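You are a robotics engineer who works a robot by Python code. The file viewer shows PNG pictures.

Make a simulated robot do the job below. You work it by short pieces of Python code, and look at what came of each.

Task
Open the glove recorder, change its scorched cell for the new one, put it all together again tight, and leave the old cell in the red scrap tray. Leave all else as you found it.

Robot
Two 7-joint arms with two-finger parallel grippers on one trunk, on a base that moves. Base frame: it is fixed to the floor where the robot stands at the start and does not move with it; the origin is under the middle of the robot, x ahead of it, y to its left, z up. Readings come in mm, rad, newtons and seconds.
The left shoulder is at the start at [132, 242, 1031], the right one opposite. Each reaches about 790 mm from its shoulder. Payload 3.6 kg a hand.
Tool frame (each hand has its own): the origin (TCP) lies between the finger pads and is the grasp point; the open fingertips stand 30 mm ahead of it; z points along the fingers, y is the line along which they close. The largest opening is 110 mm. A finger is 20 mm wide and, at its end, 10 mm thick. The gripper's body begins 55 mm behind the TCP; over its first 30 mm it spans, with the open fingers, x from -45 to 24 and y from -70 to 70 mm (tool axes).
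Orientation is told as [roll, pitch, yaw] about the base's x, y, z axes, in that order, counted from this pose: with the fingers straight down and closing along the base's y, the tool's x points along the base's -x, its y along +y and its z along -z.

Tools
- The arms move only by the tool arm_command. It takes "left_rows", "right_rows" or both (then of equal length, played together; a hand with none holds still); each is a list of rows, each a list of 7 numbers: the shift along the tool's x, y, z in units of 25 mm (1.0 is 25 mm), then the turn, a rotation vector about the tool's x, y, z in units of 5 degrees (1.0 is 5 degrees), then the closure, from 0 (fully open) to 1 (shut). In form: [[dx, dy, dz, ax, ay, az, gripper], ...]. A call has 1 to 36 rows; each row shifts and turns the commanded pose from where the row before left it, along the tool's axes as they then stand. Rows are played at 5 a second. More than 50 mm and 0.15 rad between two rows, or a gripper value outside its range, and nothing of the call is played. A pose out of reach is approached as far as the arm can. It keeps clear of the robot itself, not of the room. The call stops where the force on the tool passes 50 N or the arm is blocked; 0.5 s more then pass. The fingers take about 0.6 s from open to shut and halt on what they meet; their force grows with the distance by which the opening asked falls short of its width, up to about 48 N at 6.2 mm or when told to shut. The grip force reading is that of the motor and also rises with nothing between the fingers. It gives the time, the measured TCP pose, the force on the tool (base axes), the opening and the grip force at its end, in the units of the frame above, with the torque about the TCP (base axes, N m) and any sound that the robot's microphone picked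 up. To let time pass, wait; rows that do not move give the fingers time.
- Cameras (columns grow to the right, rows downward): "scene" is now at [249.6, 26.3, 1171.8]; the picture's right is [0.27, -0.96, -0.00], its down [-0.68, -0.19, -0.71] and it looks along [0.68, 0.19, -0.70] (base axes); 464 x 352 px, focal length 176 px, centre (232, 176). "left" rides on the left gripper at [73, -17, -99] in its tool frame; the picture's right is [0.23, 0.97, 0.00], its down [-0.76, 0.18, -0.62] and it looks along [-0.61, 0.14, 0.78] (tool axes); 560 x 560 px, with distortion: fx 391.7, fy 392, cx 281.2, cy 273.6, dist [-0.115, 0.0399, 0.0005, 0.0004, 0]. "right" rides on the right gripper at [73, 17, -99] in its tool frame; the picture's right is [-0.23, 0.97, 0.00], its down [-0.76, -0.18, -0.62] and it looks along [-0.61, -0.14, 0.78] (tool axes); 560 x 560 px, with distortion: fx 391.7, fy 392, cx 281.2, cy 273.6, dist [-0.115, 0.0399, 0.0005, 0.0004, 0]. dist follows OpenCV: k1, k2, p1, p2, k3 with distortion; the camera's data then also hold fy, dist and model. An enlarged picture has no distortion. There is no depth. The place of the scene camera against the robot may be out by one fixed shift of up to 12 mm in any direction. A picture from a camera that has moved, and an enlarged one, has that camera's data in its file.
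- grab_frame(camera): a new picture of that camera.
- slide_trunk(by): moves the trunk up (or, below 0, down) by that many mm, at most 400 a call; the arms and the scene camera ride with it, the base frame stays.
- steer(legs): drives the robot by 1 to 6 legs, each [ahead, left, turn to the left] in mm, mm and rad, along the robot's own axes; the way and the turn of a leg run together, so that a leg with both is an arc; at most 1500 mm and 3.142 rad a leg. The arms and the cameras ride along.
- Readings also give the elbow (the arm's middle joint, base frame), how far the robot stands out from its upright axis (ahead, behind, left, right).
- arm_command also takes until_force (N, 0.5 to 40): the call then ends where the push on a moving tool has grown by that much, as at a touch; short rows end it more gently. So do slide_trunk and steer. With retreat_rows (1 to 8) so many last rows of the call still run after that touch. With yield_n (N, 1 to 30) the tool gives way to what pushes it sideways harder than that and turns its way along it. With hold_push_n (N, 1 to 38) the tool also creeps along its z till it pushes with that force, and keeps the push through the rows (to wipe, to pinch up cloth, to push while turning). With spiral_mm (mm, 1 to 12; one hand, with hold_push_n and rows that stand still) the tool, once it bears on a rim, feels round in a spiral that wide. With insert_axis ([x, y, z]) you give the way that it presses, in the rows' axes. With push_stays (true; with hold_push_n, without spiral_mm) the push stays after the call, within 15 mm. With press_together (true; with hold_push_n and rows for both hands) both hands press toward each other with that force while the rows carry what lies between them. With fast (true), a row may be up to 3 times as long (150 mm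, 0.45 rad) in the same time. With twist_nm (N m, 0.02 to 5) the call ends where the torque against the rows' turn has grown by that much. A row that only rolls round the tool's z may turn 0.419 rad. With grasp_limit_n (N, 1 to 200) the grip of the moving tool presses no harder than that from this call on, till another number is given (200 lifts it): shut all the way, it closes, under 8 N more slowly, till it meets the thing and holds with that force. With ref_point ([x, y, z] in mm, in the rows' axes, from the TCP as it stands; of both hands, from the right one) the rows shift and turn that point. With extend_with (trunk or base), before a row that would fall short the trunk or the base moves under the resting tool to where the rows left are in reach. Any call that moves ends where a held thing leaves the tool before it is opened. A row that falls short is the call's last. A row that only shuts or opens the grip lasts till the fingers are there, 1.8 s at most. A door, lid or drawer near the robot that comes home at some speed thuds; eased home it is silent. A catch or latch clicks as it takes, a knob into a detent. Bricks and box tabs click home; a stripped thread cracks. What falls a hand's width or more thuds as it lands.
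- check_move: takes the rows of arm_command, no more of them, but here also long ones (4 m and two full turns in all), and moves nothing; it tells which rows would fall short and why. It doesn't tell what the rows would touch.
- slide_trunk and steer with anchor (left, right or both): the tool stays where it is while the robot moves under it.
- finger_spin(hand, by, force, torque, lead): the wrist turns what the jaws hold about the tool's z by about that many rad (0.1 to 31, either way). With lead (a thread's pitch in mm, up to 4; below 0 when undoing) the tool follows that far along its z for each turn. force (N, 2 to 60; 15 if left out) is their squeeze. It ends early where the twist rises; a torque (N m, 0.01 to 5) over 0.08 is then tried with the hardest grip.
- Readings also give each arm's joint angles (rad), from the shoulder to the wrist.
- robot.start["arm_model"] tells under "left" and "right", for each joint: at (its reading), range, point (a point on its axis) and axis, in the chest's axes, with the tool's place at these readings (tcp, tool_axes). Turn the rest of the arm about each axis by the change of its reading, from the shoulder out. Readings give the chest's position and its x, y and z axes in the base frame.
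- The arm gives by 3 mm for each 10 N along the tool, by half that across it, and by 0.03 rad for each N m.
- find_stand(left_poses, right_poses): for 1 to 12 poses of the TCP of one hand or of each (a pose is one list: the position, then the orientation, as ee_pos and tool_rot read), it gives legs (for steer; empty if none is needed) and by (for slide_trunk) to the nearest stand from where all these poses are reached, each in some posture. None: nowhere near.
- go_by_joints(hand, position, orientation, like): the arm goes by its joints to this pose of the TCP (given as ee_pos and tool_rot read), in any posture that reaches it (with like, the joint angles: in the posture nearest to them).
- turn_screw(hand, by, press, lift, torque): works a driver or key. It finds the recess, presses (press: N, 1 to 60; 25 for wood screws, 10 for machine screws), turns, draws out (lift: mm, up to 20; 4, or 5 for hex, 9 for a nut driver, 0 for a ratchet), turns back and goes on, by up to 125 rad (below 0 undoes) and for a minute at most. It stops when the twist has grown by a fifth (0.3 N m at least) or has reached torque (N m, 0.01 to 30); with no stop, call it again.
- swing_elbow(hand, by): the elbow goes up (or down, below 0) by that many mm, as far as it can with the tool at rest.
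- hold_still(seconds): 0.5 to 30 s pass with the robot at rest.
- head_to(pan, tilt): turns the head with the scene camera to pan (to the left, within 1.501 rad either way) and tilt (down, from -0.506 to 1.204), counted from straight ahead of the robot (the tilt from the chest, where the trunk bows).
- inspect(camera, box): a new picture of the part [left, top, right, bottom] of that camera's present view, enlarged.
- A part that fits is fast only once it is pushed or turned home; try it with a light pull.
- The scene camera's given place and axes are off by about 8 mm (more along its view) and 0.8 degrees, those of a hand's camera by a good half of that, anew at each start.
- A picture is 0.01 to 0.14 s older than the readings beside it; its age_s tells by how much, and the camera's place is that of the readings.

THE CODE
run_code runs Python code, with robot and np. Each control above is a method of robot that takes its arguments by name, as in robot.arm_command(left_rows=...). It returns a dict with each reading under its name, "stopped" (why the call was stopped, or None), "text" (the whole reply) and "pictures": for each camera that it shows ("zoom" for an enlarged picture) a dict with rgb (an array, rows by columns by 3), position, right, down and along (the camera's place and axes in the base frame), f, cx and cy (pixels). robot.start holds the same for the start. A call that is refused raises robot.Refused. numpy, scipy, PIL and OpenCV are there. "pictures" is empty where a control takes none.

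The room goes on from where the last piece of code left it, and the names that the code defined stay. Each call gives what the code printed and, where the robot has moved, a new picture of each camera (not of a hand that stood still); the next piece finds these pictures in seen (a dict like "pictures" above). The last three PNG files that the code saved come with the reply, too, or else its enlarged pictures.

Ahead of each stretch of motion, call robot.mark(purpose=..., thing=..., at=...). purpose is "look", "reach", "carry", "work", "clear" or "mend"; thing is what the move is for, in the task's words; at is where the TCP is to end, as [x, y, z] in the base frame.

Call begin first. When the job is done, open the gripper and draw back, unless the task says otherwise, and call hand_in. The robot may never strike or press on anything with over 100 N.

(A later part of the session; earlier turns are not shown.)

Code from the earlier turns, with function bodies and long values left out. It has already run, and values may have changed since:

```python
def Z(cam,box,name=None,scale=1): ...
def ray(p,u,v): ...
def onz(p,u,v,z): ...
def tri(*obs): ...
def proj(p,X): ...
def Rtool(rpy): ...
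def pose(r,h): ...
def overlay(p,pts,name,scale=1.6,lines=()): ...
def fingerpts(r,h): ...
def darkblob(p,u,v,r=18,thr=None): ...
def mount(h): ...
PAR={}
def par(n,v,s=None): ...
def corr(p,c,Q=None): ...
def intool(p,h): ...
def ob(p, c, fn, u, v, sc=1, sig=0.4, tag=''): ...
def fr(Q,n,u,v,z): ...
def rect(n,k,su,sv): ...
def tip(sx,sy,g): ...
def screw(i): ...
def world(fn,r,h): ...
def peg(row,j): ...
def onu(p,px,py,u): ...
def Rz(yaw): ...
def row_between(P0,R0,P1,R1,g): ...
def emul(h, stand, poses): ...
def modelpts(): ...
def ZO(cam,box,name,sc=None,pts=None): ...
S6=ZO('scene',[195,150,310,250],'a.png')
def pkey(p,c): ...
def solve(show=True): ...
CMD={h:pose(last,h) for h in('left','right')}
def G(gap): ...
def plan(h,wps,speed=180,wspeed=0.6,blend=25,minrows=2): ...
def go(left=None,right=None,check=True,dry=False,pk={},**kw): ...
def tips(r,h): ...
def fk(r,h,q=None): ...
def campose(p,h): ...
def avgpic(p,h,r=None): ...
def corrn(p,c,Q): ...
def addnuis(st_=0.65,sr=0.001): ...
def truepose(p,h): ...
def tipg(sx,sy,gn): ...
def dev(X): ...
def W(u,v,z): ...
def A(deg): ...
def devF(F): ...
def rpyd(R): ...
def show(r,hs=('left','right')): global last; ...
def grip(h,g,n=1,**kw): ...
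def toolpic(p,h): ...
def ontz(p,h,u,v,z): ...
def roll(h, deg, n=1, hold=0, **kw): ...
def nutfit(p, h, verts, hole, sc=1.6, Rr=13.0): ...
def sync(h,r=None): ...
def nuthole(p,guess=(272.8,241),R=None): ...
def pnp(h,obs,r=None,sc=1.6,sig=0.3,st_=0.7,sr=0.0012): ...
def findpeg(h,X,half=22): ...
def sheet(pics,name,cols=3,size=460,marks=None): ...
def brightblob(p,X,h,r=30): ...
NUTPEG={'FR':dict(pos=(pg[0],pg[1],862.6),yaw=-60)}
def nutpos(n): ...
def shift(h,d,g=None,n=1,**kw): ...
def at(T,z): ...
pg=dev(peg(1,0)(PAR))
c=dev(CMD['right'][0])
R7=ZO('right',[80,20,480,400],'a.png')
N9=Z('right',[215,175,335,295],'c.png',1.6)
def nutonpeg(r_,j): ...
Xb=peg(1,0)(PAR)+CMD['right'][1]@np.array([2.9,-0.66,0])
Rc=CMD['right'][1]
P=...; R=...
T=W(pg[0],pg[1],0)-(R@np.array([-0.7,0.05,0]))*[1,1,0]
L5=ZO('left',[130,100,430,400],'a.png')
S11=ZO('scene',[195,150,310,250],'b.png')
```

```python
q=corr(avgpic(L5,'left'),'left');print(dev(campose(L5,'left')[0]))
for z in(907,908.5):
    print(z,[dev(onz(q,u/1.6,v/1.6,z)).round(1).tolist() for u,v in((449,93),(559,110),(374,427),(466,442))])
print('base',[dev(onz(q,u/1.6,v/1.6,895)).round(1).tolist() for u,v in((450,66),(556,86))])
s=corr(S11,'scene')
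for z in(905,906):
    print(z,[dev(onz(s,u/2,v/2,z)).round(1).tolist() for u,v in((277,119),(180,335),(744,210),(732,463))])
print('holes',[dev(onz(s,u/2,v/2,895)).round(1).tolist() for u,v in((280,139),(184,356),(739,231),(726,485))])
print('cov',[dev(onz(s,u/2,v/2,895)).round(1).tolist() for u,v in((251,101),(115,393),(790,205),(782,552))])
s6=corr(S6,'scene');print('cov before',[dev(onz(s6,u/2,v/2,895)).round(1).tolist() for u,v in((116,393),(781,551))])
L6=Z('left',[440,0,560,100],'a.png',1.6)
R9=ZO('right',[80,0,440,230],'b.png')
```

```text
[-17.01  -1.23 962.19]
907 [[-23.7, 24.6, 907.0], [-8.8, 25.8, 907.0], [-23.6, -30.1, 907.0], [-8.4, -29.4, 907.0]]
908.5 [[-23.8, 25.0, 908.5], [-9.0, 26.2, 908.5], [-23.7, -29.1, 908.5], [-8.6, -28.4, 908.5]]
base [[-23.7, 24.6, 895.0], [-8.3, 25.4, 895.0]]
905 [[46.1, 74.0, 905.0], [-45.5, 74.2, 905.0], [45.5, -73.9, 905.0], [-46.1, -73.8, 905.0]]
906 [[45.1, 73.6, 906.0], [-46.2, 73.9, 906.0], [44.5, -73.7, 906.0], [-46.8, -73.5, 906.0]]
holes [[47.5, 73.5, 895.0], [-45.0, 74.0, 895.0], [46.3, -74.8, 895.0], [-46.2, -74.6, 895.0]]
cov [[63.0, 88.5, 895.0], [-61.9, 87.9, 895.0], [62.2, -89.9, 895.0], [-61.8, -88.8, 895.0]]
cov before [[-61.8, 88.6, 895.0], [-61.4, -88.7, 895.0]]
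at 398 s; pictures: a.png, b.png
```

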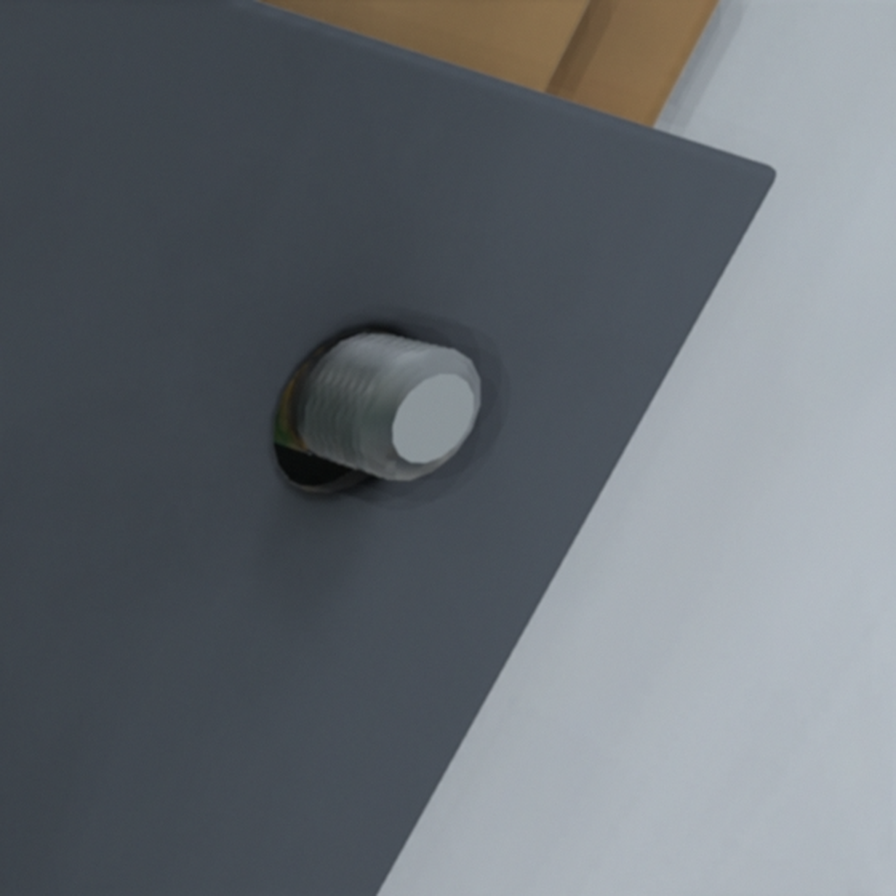

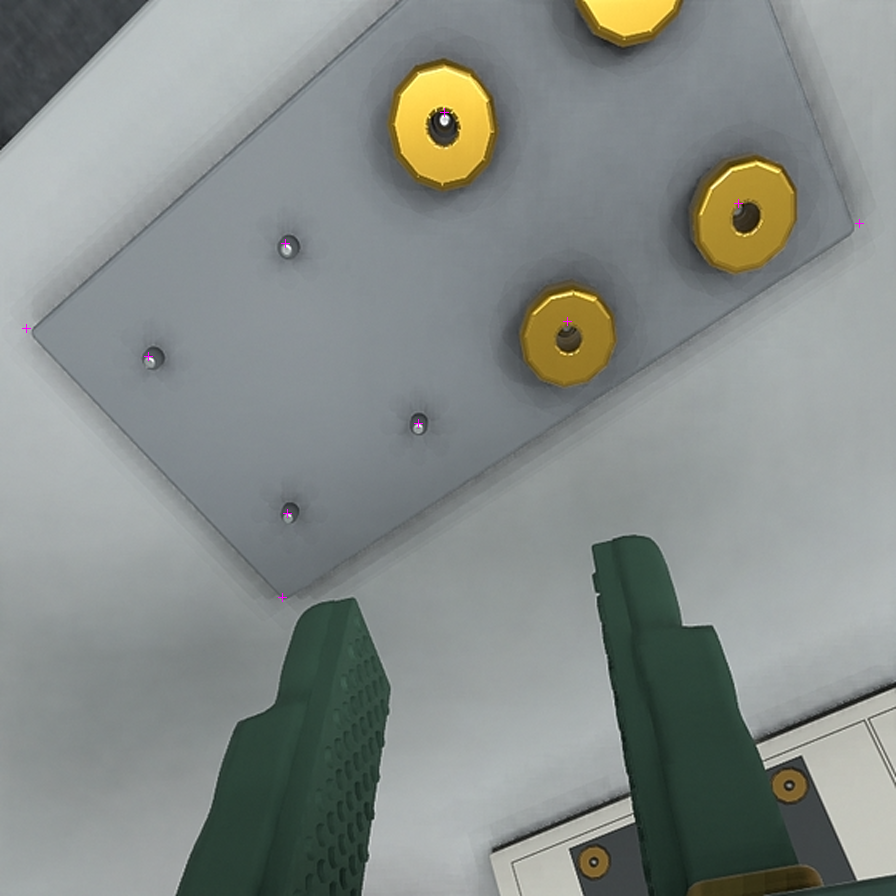

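```python
def stud(su,sv): return at(rect('D','nut',su,sv)(PAR),905.0)
Rc=CMD['left'][1]
P,R=pnp('left',[(L6,stud(1,1),433,418),(L5,rect('D','jig',-1,-1)(PAR),79,496)],sig=0.4)
def worldpic(p,h,P,R):
    q=toolpic(p,h);q['position']=P+R@q['position']
    for k in('right','down','along'): q[k]=R@q[k]
    return q
q=worldpic(L5,'left',P,R)
Hc=np.array([dev(onz(q,u/1.6,v/1.6,907.5)) for u,v in((449,93),(559,110),(374,427),(466,442))]);print(Hc,Hc.mean(0))
CMD['left']=(P,Rc);hc=Hc.mean(0)
r=go(left=[(W(hc[0],hc[1],945),None,G(30)),(W(hc[0],hc[1],927.3),None,None)],pk=dict(speed=70,blend=6))
r=grip('left',1.0,3)
L7=Z('left',[200,130,360,330],'a.png',1.6)
```

```text
pnp [-17.26  -0.45 961.93] [ -0.22   0.18 -90.1 ] cmd [-15.   0. 962.] res [ 0.4  0.1 -0.6 -0.8]
[[-23.68  26.11 907.5 ]
 [ -8.79  27.31 907.5 ]
 [-23.65 -28.4  907.5 ]
 [ -8.44 -27.78 907.5 ]] [-16.14  -0.69 907.5 ]
t 399.4 stopped: None
left dev [-15.2  -1.8 928.7] rot [ -0.23   0.17 -90.04] F [ 0.8 -0.5  0.1] T [0.   0.01 0.01] gap 30.8 gf 0.1 q [ 2.16  0.36 -1.6   1.86  2.46 -1.91  0.53]
 err left [ 0.9 -1.1  1.4]
t 400.4 stopped: None
left dev [-15.8  -0.9 927.2] rot [ -0.29   0.17 -90.04] F [0.6 0.6 0.2] T [-0.03  0.06  0.02] gap 15.3 gf 47.9 q [ 2.16  0.37 -1.6   1.86  2.46 -1.91  0.53]
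left_mean force: [-0.1, 0.06, 1.02] | right_mean force: [0.01, -0.24, 0.15]
{'left_mean force': [-0.1, 0.06, 1.02], 'right_mean force': [0.01, -0.24, 0.15]}
at 400 s; pictures: scene, left, a.png
```

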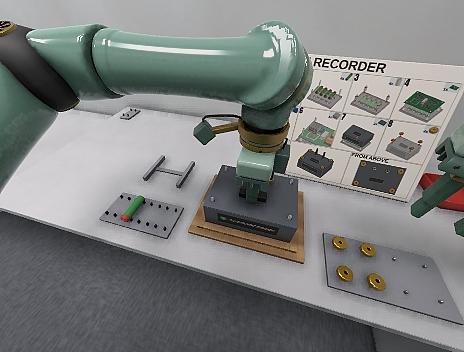

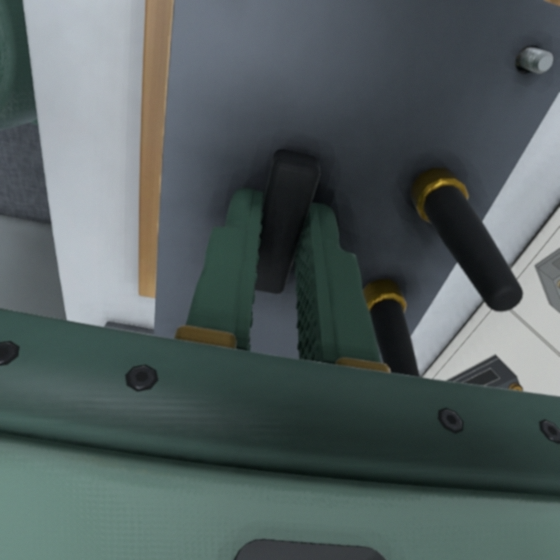

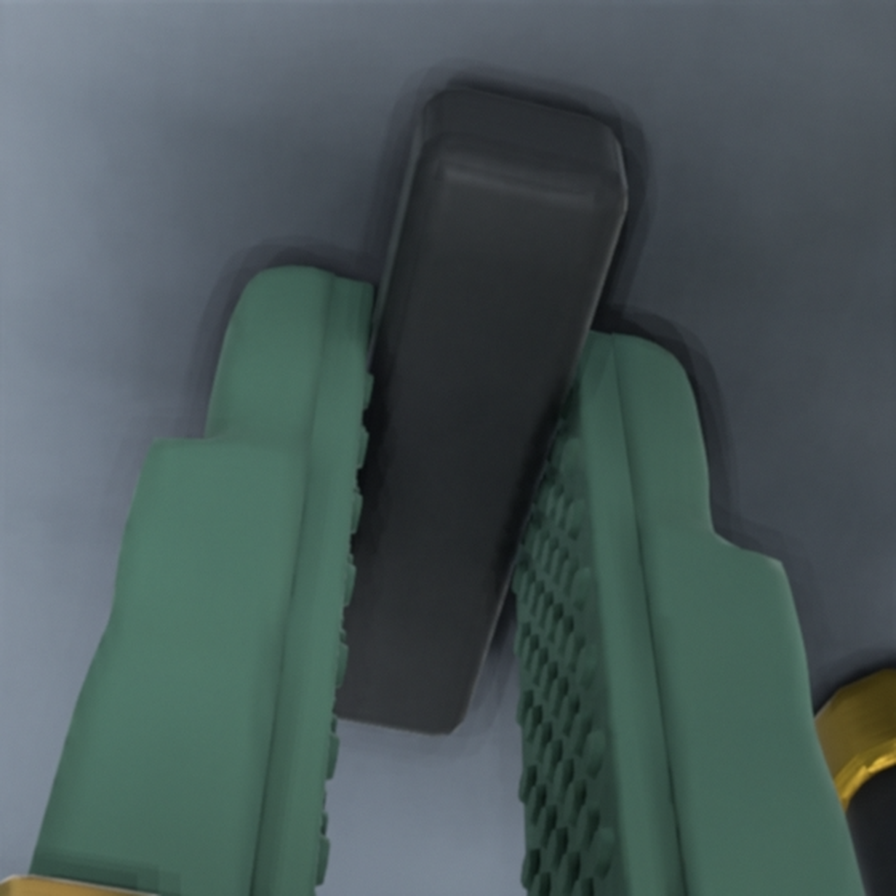

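```python
COVREF=dict(scene=Z('scene',[195,150,310,250]),stud=Z('left',[466,15,560,109]),full=robot.grab_frame(camera='left')['pictures']['left'],r=last,cmd=CMD['left'])
robot.mark(purpose='carry',thing='cover of the glove recorder',at=list(W(-16,450,853)))
r=go(left=[(W(hc[0],hc[1],1020),None,None)],pk=dict(speed=40,blend=3),until_force=12)
S12=ZO('scene',[185,120,320,260],'a.png')
```

```text
t 404.5 stopped: None
left dev [ -15.7   -1.1 1019. ] rot [ -0.46   0.23 -89.93] F [ 0.4 -0.9 -1.6] T [-0.    0.05  0.  ] gap 15.3 gf 48.2 q [ 2.38  0.34 -1.57  1.72  2.74 -2.04  0.51]
 err left [ 0.4 -0.4 -1. ]
at 404 s; pictures: scene, left, a.png
```

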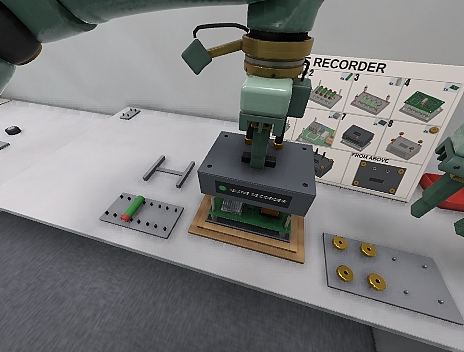

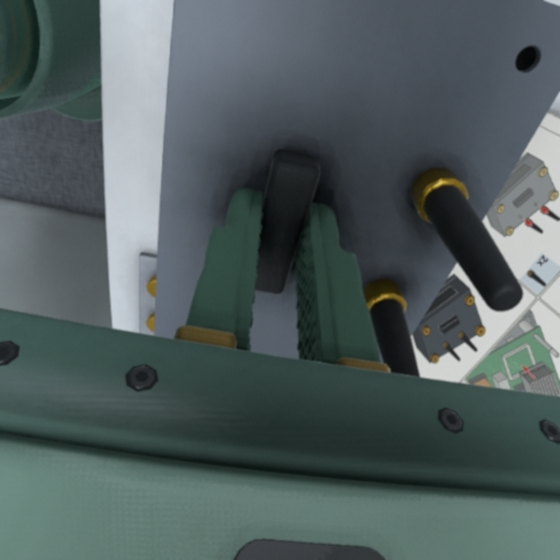

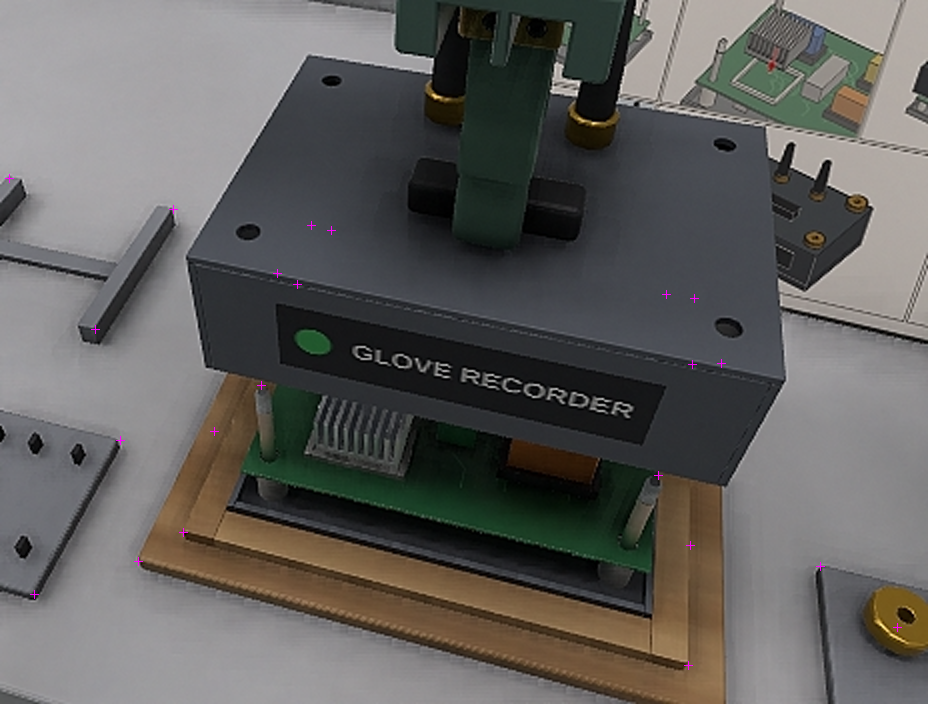

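```python
COVREF['hover']=S12;COVREF['hover_r']=last;COVREF['hover_full']=robot.grab_frame(camera='left')['pictures']['left'];COVREF['hover_hole']=Z('left',[466,15,560,109])
s=corr(S12,'scene')
print('top',dev(onu(s,188/2,259/2,-62)),dev(onu(s,785/2,378/2,-62)),'bottom',dev(onu(s,206/2,368/2,-62)),dev(onu(s,724/2,485/2,-62)))
go(left=[(W(hc[0],380,1010),None,None),(W(hc[0],450,970),None,None),(W(hc[0],450,925),None,None)],dry=True)
```

```text
top [-61.95  86.27 987.43] [-62.05 -89.26 988.34] bottom [-61.95  86.96 934.07] [-62.05 -88.79 934.2 ]
16 rows every row is in reach
at 404 s; pictures: scene, 185_zoom.png
```

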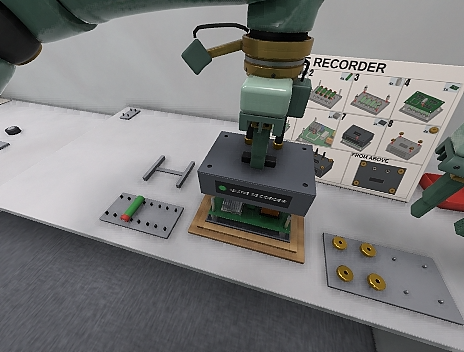

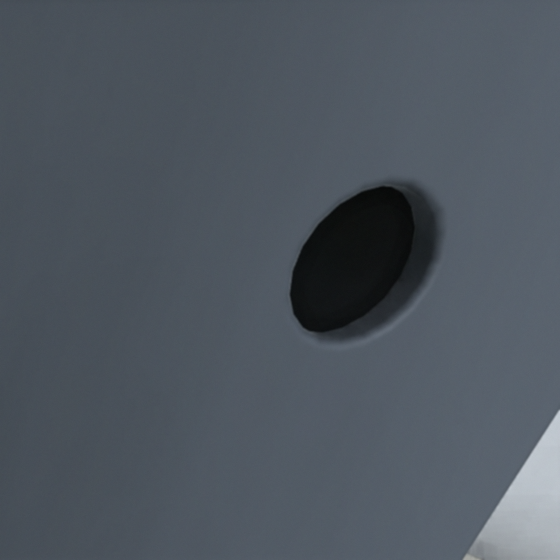

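```python
r=go(left=[(W(hc[0],380,1010),None,None),(W(hc[0],450,970),None,None),(W(hc[0],450,920),None,None)],pk=dict(blend=25))
r=go(left=[(W(hc[0],450,898),None,None)],pk=dict(speed=18,blend=1),until_force=4)
S13=ZO('scene',[0,140,190,260],'a.png')
```

```text
t 408.1 stopped: None
left dev [-15.2 451.9 918.5] rot [ -0.06   0.06 -90.04] F [-0.3  0.2 -1.8] T [0.01 0.03 0.  ] gap 15.3 gf 47.7 q [ 2.23  1.45 -1.68  1.74  2.45 -2.23 -0.48]
 err left [ 0.9  1.9 -1.5]
t 409.8 stopped: stopped in row 6 (left hand): the force on the tool changed by as much as was asked; the commanded pose now lies on the row's line, as far along as the tool got
left dev [-14.6 450.2 906.7] rot [ -0.06   0.17 -90.04] F [ 1.2 -1.1 -0.5] T [ 0.15  0.07 -0.03] gap 15.3 gf 48.5 q [ 2.19  1.46 -1.68  1.76  2.4  -2.18 -0.51]
stopped in row 6 (left hand): the force on the tool changed by as much as was asked; the commanded pose now lies on the row's line, as far along as the tool got
{'stopped in row 6 (left hand)': "the force on the tool changed by as much as was asked; the commanded pose now lies on the row's line, as far along as the tool got"}
 err left [1.6 0.2 8.7]
at 410 s; pictures: scene, left, a.png
```

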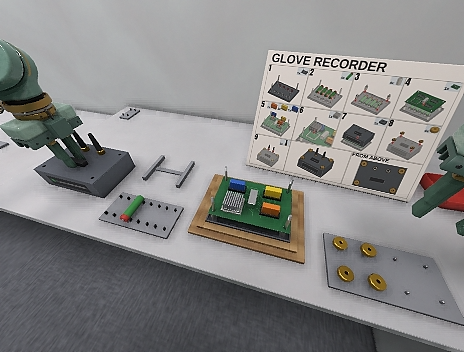

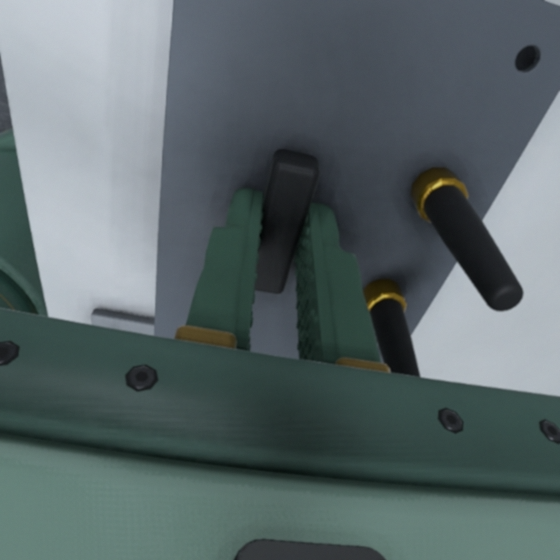

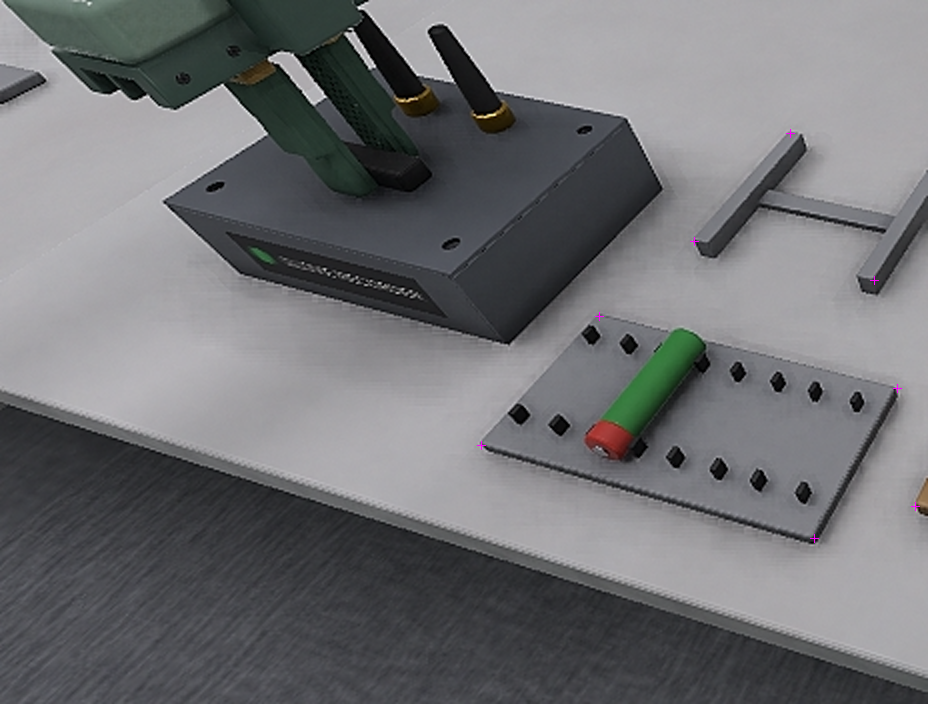

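```python
COVREF['table']=(W(hc[0],450,906.5),CMD['left'][1]);COVREF['table_r']=last
COVREF['table_full']=robot.grab_frame(camera='left')['pictures']['left'];COVREF['table_hole']=Z('left',[466,15,560,109])
B0=Z('scene',[200,160,305,245],'a.png',2)
B1=Z('scene',[215,168,293,228],'b.png',2)
```

```text
at 410 s; pictures: a.png, b.png
```

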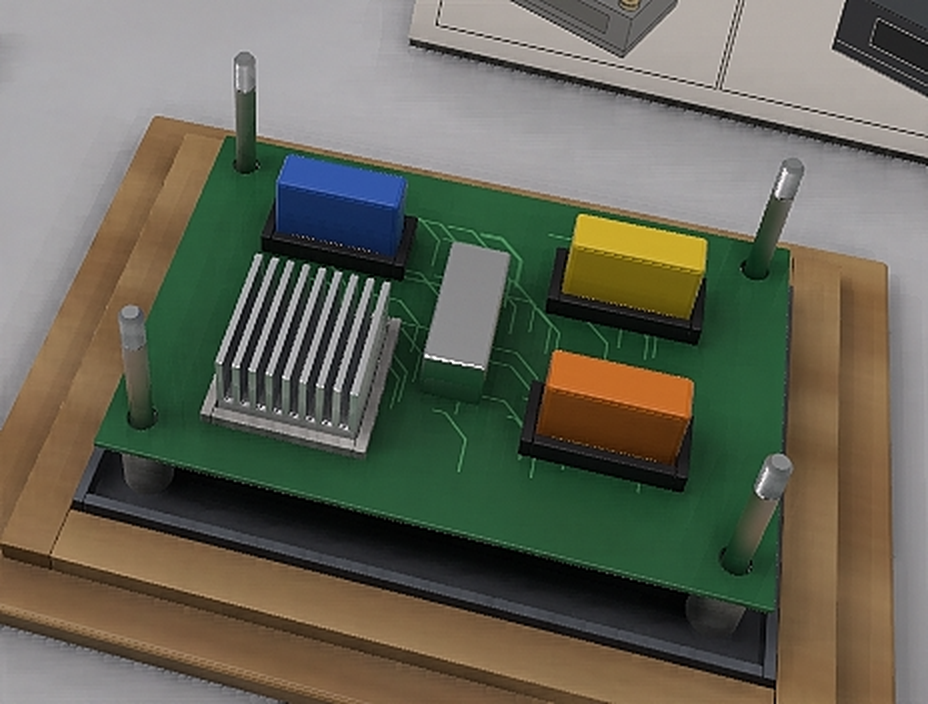

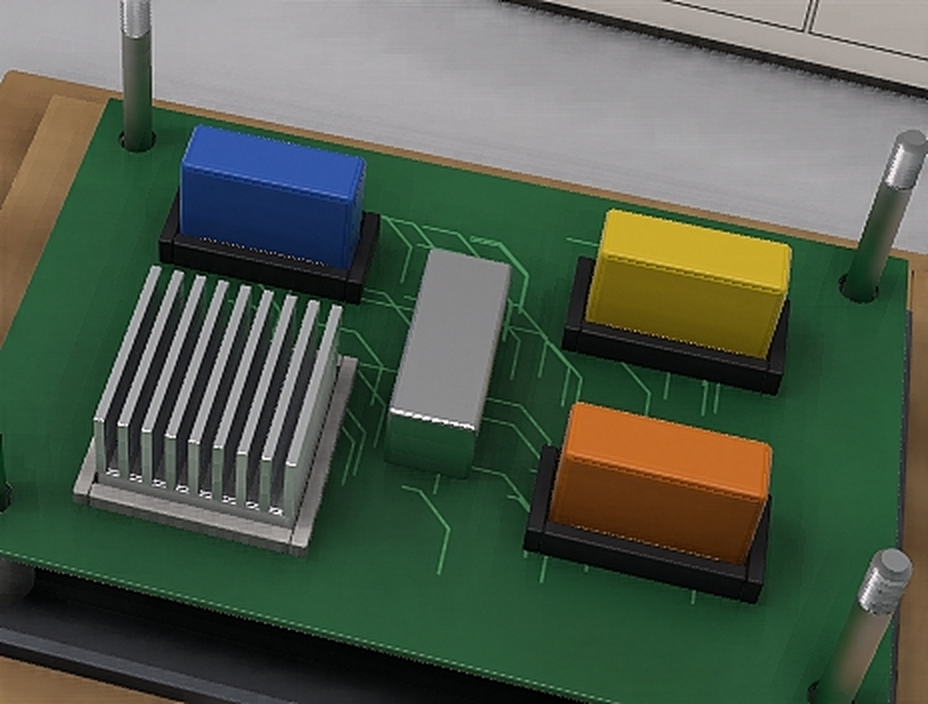

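```python
b0=corr(B0,'scene');b1=corr(B1,'scene')
def dz(p,pts,z,sc=2): return [dev(onz(p,u/sc,v/sc,z)).round(1).tolist() for u,v in pts]
print('studs',dz(b0,((244,59),(132,313),(792,165),(778,462)),905))
for z in(858,860,862,864): print(z,'holes',dz(b0,((246,166),(143,419),(755,269),(736,563)),z))
zb=861
print('board',dz(b0,((225,135),(95,442),(793,250),(775,610)),zb))
def box(p,botL,botR,topFL,topFR,topBL,topBR,z0):
    bl,br=dz(p,(botL,botR),z0);uf=(bl[0]+br[0])/2
    t=[dev(onu(p,u/2,v/2,uf)) for u,v in(topFL,topFR)];zt=(t[0][2]+t[1][2])/2
    print(' bottom',bl,br,'top z',round(zt,1),dz(p,(topFL,topFR,topBL,topBR),zt))
print('block');box(b1,(386,461),(467,477),(390,410),(476,427),(429,249),(511,264),zb)
print('sink');box(b1,(96,478),(292,516),(95,420),(295,465),(153,266),(342,306),zb+4)
print('frame',dz(b1,((75,495),(305,552)),zb),dz(b1,((358,360),),zb+4))
print('orange socket',dz(b1,((524,548),(759,603)),zb),dz(b1,((541,447),),zb+7))
print('orange');box(b1,(551,519),(747,563),(559,451),(764,497),(574,402),(772,446),zb+7)
print('yellow socket',dz(b1,((563,347),(779,393)),zb))
print('yellow');box(b1,(587,318),(766,358),(596,252),(784,288),(609,209),(792,245),zb+7)
print('blue socket',dz(b1,((161,259),(360,304)),zb))
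print('blue');box(b1,(180,231),(348,267),(181,165),(353,199),(198,124),(366,157),zb+7)
```

```text
studs [[45.1, 73.7, 905.0], [-46.0, 73.5, 905.0], [44.8, -73.2, 905.0], [-46.4, -73.2, 905.0]]
858 holes [[48.9, 75.0, 858.0], [-44.0, 74.8, 858.0], [49.5, -74.3, 858.0], [-44.1, -74.5, 858.0]]
860 holes [[47.0, 74.5, 860.0], [-45.2, 74.2, 860.0], [47.7, -74.0, 860.0], [-45.4, -74.1, 860.0]]
862 holes [[45.2, 73.9, 862.0], [-46.4, 73.6, 862.0], [45.9, -73.6, 862.0], [-46.6, -73.8, 862.0]]
864 holes [[43.4, 73.3, 864.0], [-47.7, 73.1, 864.0], [44.1, -73.3, 864.0], [-47.8, -73.4, 864.0]]
board [[56.8, 84.0, 861.0], [-55.5, 83.2, 861.0], [56.8, -83.8, 861.0], [-55.6, -83.3, 861.0]]
block
 bottom [-18.6, 7.5, 861.0] [-18.0, -7.4, 861.0] top z 876.4 [[-18.6, 7.8, 876.4], [-18.0, -7.5, 876.4], [20.2, 8.3, 876.4], [20.7, -7.3, 876.4]]
sink
 bottom [-38.9, 56.4, 865.0] [-37.2, 20.7, 865.0] top z 881.5 [[-38.2, 56.3, 881.5], [-37.9, 20.7, 881.5], [-2.1, 56.4, 881.5], [-1.9, 20.6, 881.5]]
frame [[-40.9, 59.8, 861.0], [-41.2, 17.2, 861.0]] [[-0.5, 16.9, 865.0]]
orange socket [[-30.0, -19.8, 861.0], [-30.0, -60.7, 861.0]] [[-13.0, -19.3, 868.0]]
orange
 bottom [-27.6, -23.3, 868.0] [-27.3, -57.1, 868.0] top z 887.8 [[-27.5, -22.1, 887.8], [-27.4, -56.1, 887.8], [-16.7, -23.1, 887.8], [-16.8, -56.5, 887.8]]
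yellow socket [[16.2, -19.8, 861.0], [16.4, -60.6, 861.0]]
yellow
 bottom [18.7, -23.1, 868.0] [18.3, -56.7, 868.0] top z 887.6 [[18.1, -22.1, 887.6], [18.8, -56.0, 887.6], [29.3, -23.0, 887.6], [29.6, -56.6, 887.6]]
blue socket [[16.5, 60.4, 861.0], [16.0, 19.9, 861.0]]
blue
 bottom [18.7, 57.1, 868.0] [18.7, 23.3, 868.0] top z 887.4 [[18.5, 56.8, 887.4], [18.9, 23.5, 887.4], [29.8, 56.6, 887.4], [30.1, 23.4, 887.4]]
at 410 s; pictures: none, as the robot has not moved
```

```python
CMD['left']=(W(hc[0],450,906.3),CMD['left'][1])
robot.mark(purpose='clear',thing='cover of the glove recorder',at=list(W(hc[0],450,965)))
r=grip('left',G(32))
robot.mark(purpose='reach',thing='circuit board of the glove recorder',at=list(W(1,0,894)))
r=go(left=[(W(hc[0],450,960),None,None),(W(hc[0],350,975),None,None),(W(1,0,968),None,G(54)),(W(1,0,922),None,None)],pk=dict(blend=18))
L8=ZO('left',[170,80,410,320],'a.png')
L9=ZO('left',[400,0,560,160],'b.png',pts=[stud(1,1),at(stud(1,1),861)])
L10=ZO('left',[130,0,290,160],'c.png',pts=[stud(-1,1),at(stud(-1,1),861)])
print(dev(campose(L8,'left')[0]))
```

```text
t 410.4 stopped: None
left dev [-15.4 450.6 906.8] rot [ -0.06   0.17 -90.04] F [-0.1 -0.3  0.2] T [ 0.    0.   -0.01] gap 32.2 gf 0.1 q [ 2.19  1.45 -1.68  1.75  2.4  -2.18 -0.51]
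left_mean force: [-0.33, 0.22, -0.23] | right_mean force: [-0.06, -0.03, -0.05]
{'left_mean force': [-0.33, 0.22, -0.23], 'right_mean force': [-0.06, -0.03, -0.05]}
t 414.4 stopped: None
left dev [  2.6   0.4 921.2] rot [ -0.34  -0.06 -90.04] F [-0.1 -0.3 -0.3] T [-0.   -0.01  0.  ] gap 53.7 gf 0.0 q [ 2.2   0.36 -1.66  1.8   2.44 -1.84  0.43]
 err left [ 1.6  0.4 -0.8]
[  1.54  -0.33 922.31]
at 414 s; pictures: scene, left, a.png, b.png, c.png
```

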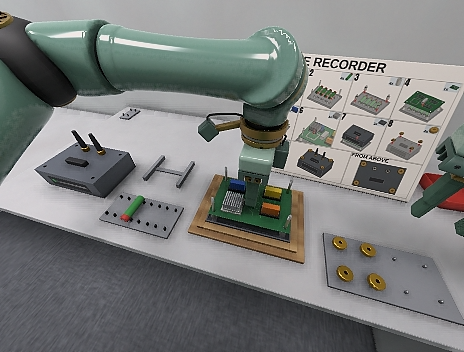

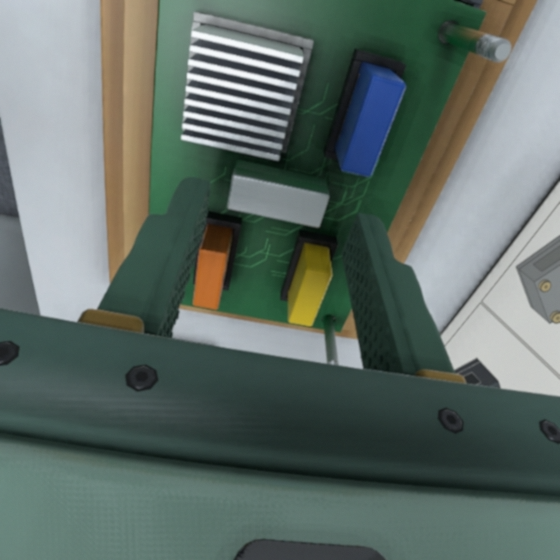

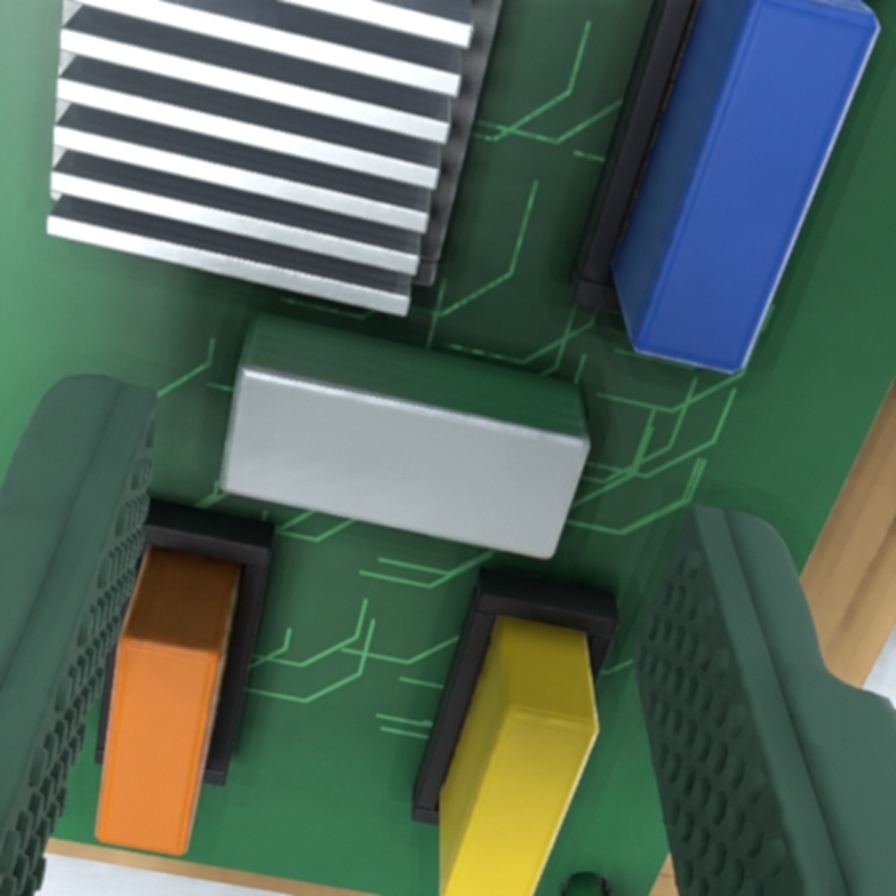

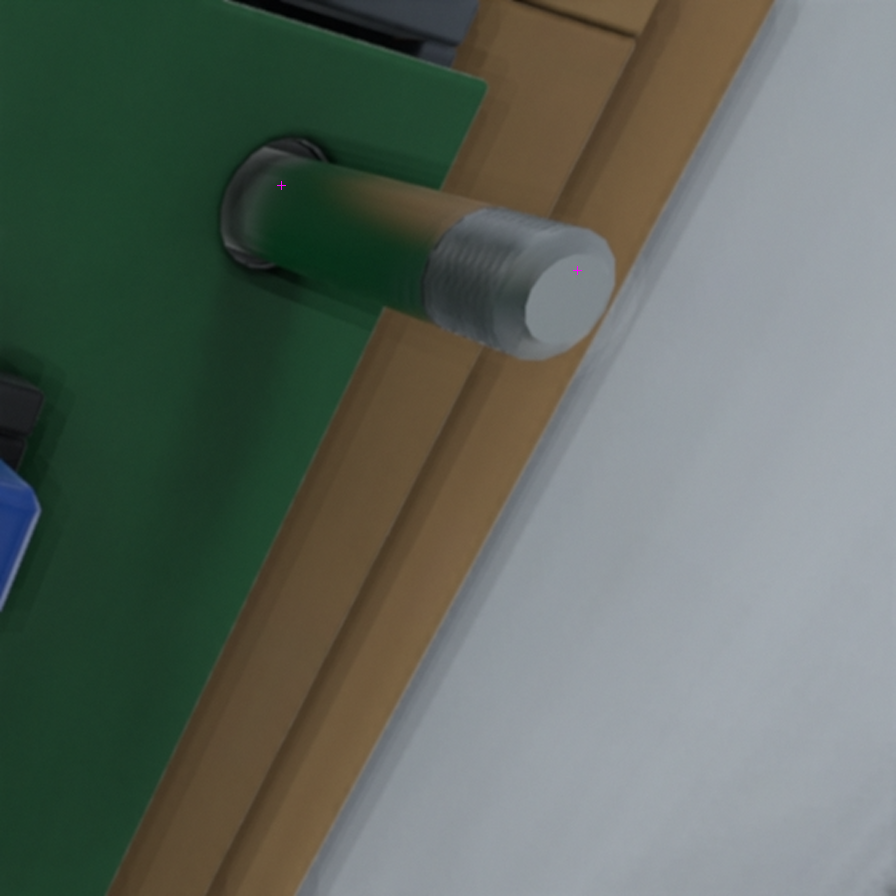

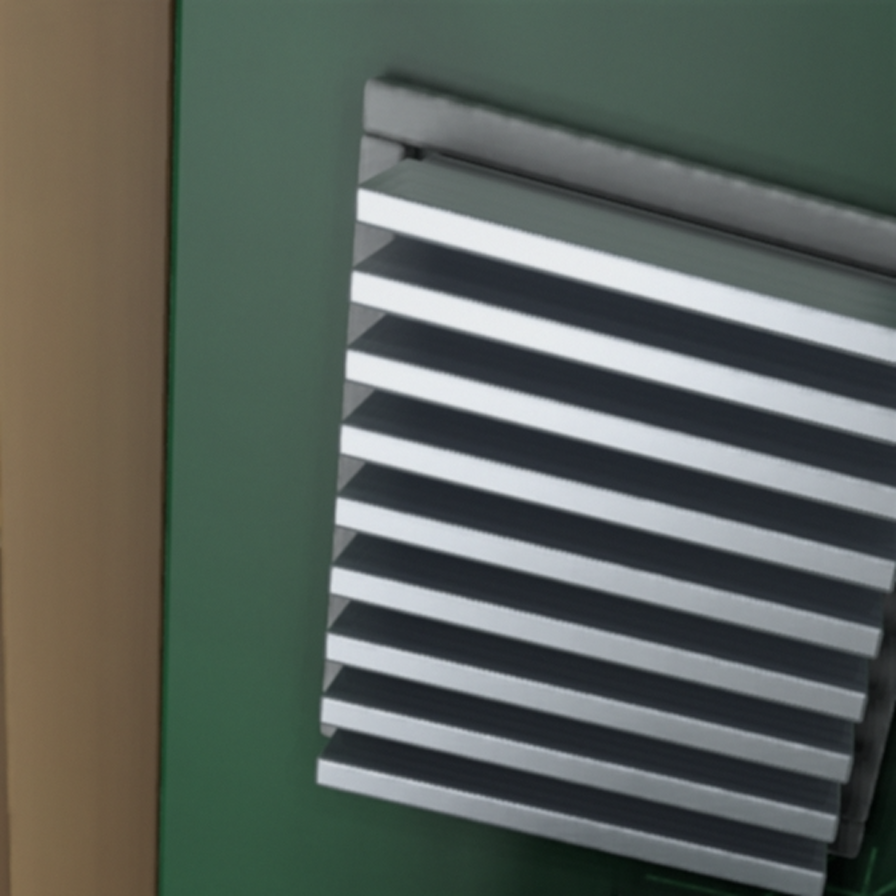

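```python
Rc=CMD['left'][1]
P,R=pnp('left',[(L9,stud(1,1),568,300),(L9,at(stud(1,1),861),279,203)],sig=0.4)
q=worldpic(L8,'left',P,R)
for z in(876,877):
    Bc=np.array(dz(q,((242,368),(591,441),(221,490),(552,559)),z,1.6));print(Bc,Bc.mean(0))
print('base',dz(q,((254,314),(584,383)),861,1.6))
for nm,pp in(('FL',((242,368),(390,410))),('BL',((591,441),(429,249))),('FR',((221,490),(476,427))),('BR',((552,559),(511,264)))):
    X,e=tri((q,pp[0][0]/1.6,pp[0][1]/1.6),(b1,pp[1][0]/2,pp[1][1]/2));print(nm,dev(X),e)
```

```text
pnp [  1.42   0.83 921.83] [ -0.39  -0.17 -90.01] cmd [  1.  -0. 922.] res [ 0.9 -1.  -1.3  1.2]
[[-19.4   7.  876. ]
 [ 20.2   7.6 876. ]
 [-19.4  -8.4 876. ]
 [ 20.4  -8.3 876. ]] [  0.45  -0.53 876.  ]
[[-19.3   7.5 877. ]
 [ 20.    8.  877. ]
 [-19.4  -7.8 877. ]
 [ 20.1  -7.7 877. ]] [  0.35   0.   877.  ]
base [[-19.6, 7.0, 861.0], [20.6, 7.7, 861.0]]
FL [-19.27   7.7  877.5 ] [0.0, 0.0]
BL [ 19.87   8.2  877.  ] [0.2, 0.2]
FR [-19.23  -7.43 877.9 ] [0.2, 0.2]
BR [ 19.95  -7.34 877.4 ] [0.1, 0.1]
at 414 s; pictures: none, as the robot has not moved
```

```python
CMD['left']=(P,Rc)
r=go(left=[(W(0.4,0.2,893.8),None,G(50))],pk=dict(speed=60,blend=6))
r=grip('left',1.0,3)
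BRD=dict(scene=Z('scene',[200,160,305,245],'a.png',2),stud=Z('left',[430,20,560,150],'b.png',1.6),full=robot.grab_frame(camera='left')['pictures']['left'],r=last,cmd=CMD['left'])
print(dev(campose(BRD['full'],'left')[0]))
```

```text
t 415.8 stopped: None
left dev [  0.3   1.6 894.4] rot [  0.     0.   -89.98] F [ 0.   0.6 -0.3] T [-0.    0.04  0.  ] gap 50.7 gf 0.0 q [ 2.14  0.36 -1.68  1.83  2.35 -1.8   0.44]
 err left [-0.1  1.4  0.6]
t 416.8 stopped: None
left dev [  0.5   1.3 894.2] rot [  0.     0.   -89.98] F [-0.6 -0.6 -0.3] T [ 0.01 -0.02  0.  ] gap 39.0 gf 47.4 q [ 2.14  0.36 -1.68  1.83  2.35 -1.8   0.44]
left_mean force: [0.17, 0.28, 0.39] | right_mean force: [0.07, -0.02, 0.12]
{'left_mean force': [0.17, 0.28, 0.39], 'right_mean force': [0.07, -0.02, 0.12]}
[ -0.31   0.37 893.74]
at 417 s; pictures: scene, left, a.png, b.png
```

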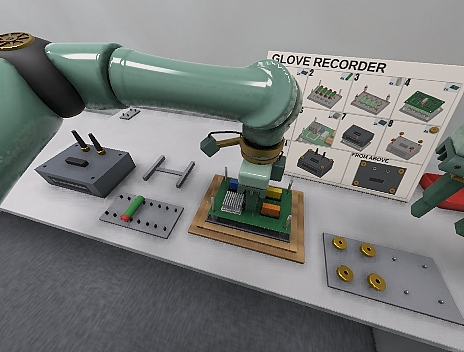

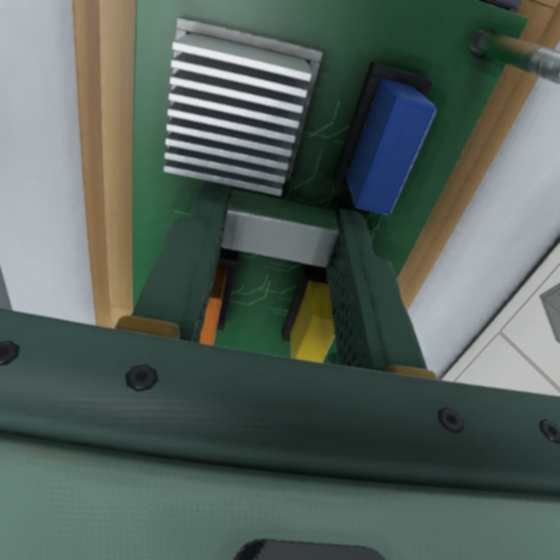

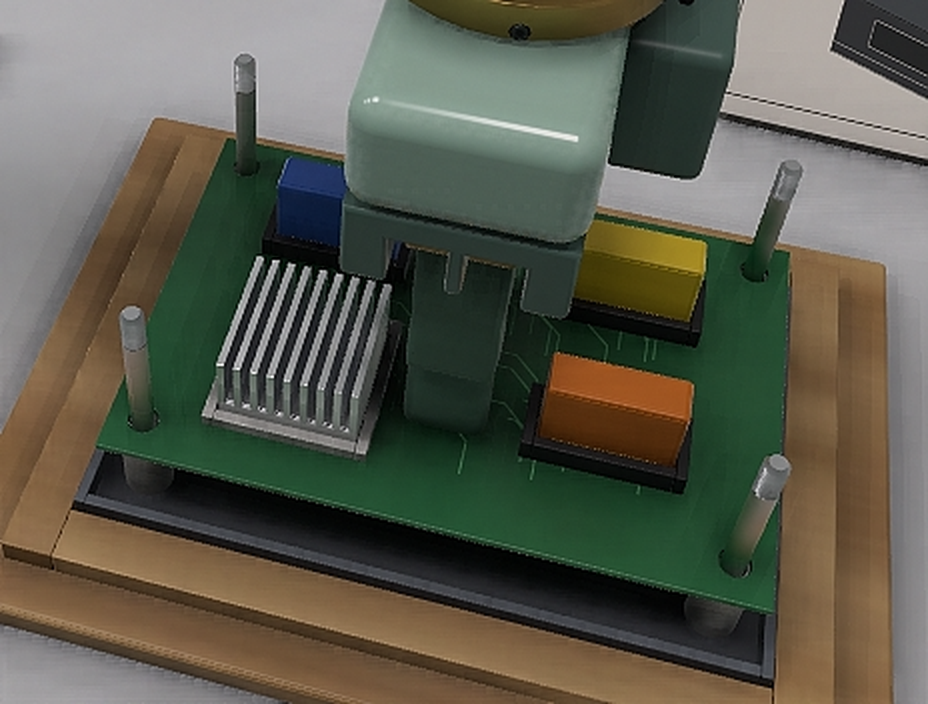

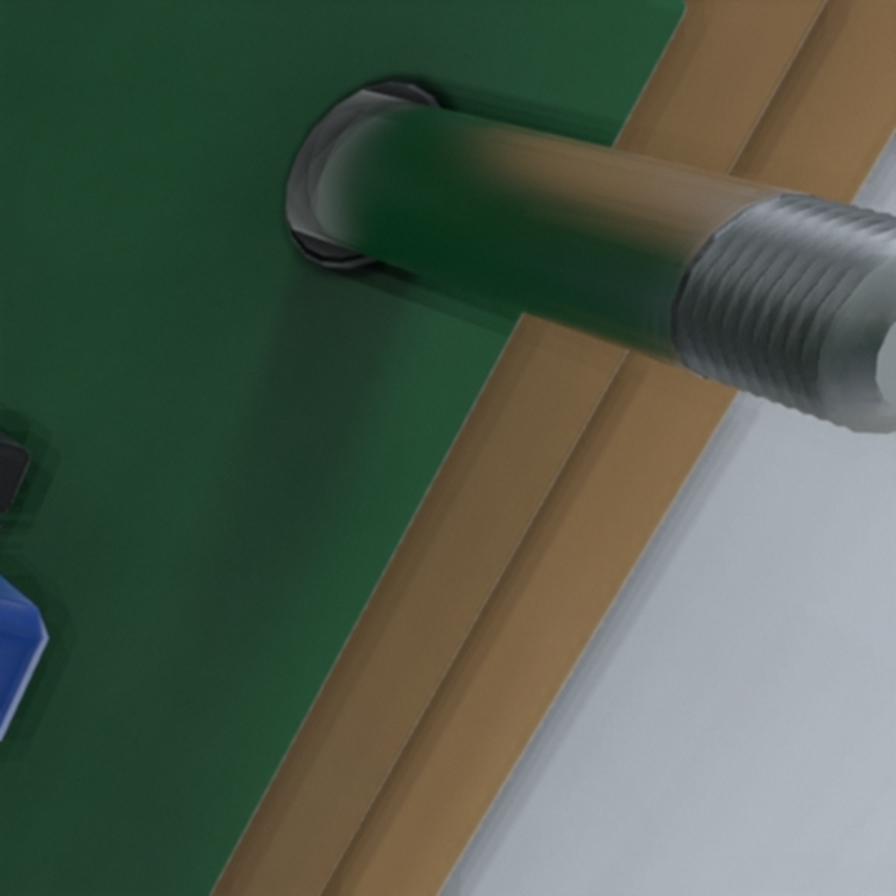

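```python
robot.mark(purpose='carry',thing='circuit board to its rest',at=list(W(70,250,867)))
r=go(left=[(W(0.4,0.2,955),None,None)],pk=dict(speed=40,blend=3),until_force=10)
BRD['hover']=Z('scene',[195,140,310,245],'a.png',2);BRD['hover_r']=last;BRD['hover_full']=robot.grab_frame(camera='left')['pictures']['left'];BRD['hover_hole']=Z('left',[430,20,560,150],'b.png',1.6)
print(dev(campose(BRD['hover_full'],'left')[0]),dev([PAR['Hx'],PAR['Hy'],PAR['hstz']]),PAR['Ha'])
```

```text
t 419.8 stopped: None
left dev [ -0.2  -0.3 954.6] rot [  0.     0.   -89.98] F [-0.2  0.4 -1.1] T [-0.01 -0.03 -0.01] gap 39.0 gf 48.5 q [ 2.27  0.35 -1.65  1.77  2.53 -1.88  0.43]
 err left [-0.6 -0.5 -0.4]
[  0.87   0.14 954.76] [ 69.91 249.97 832.75] 0.17372748926389384
at 420 s; pictures: scene, left, a.png, b.png
```

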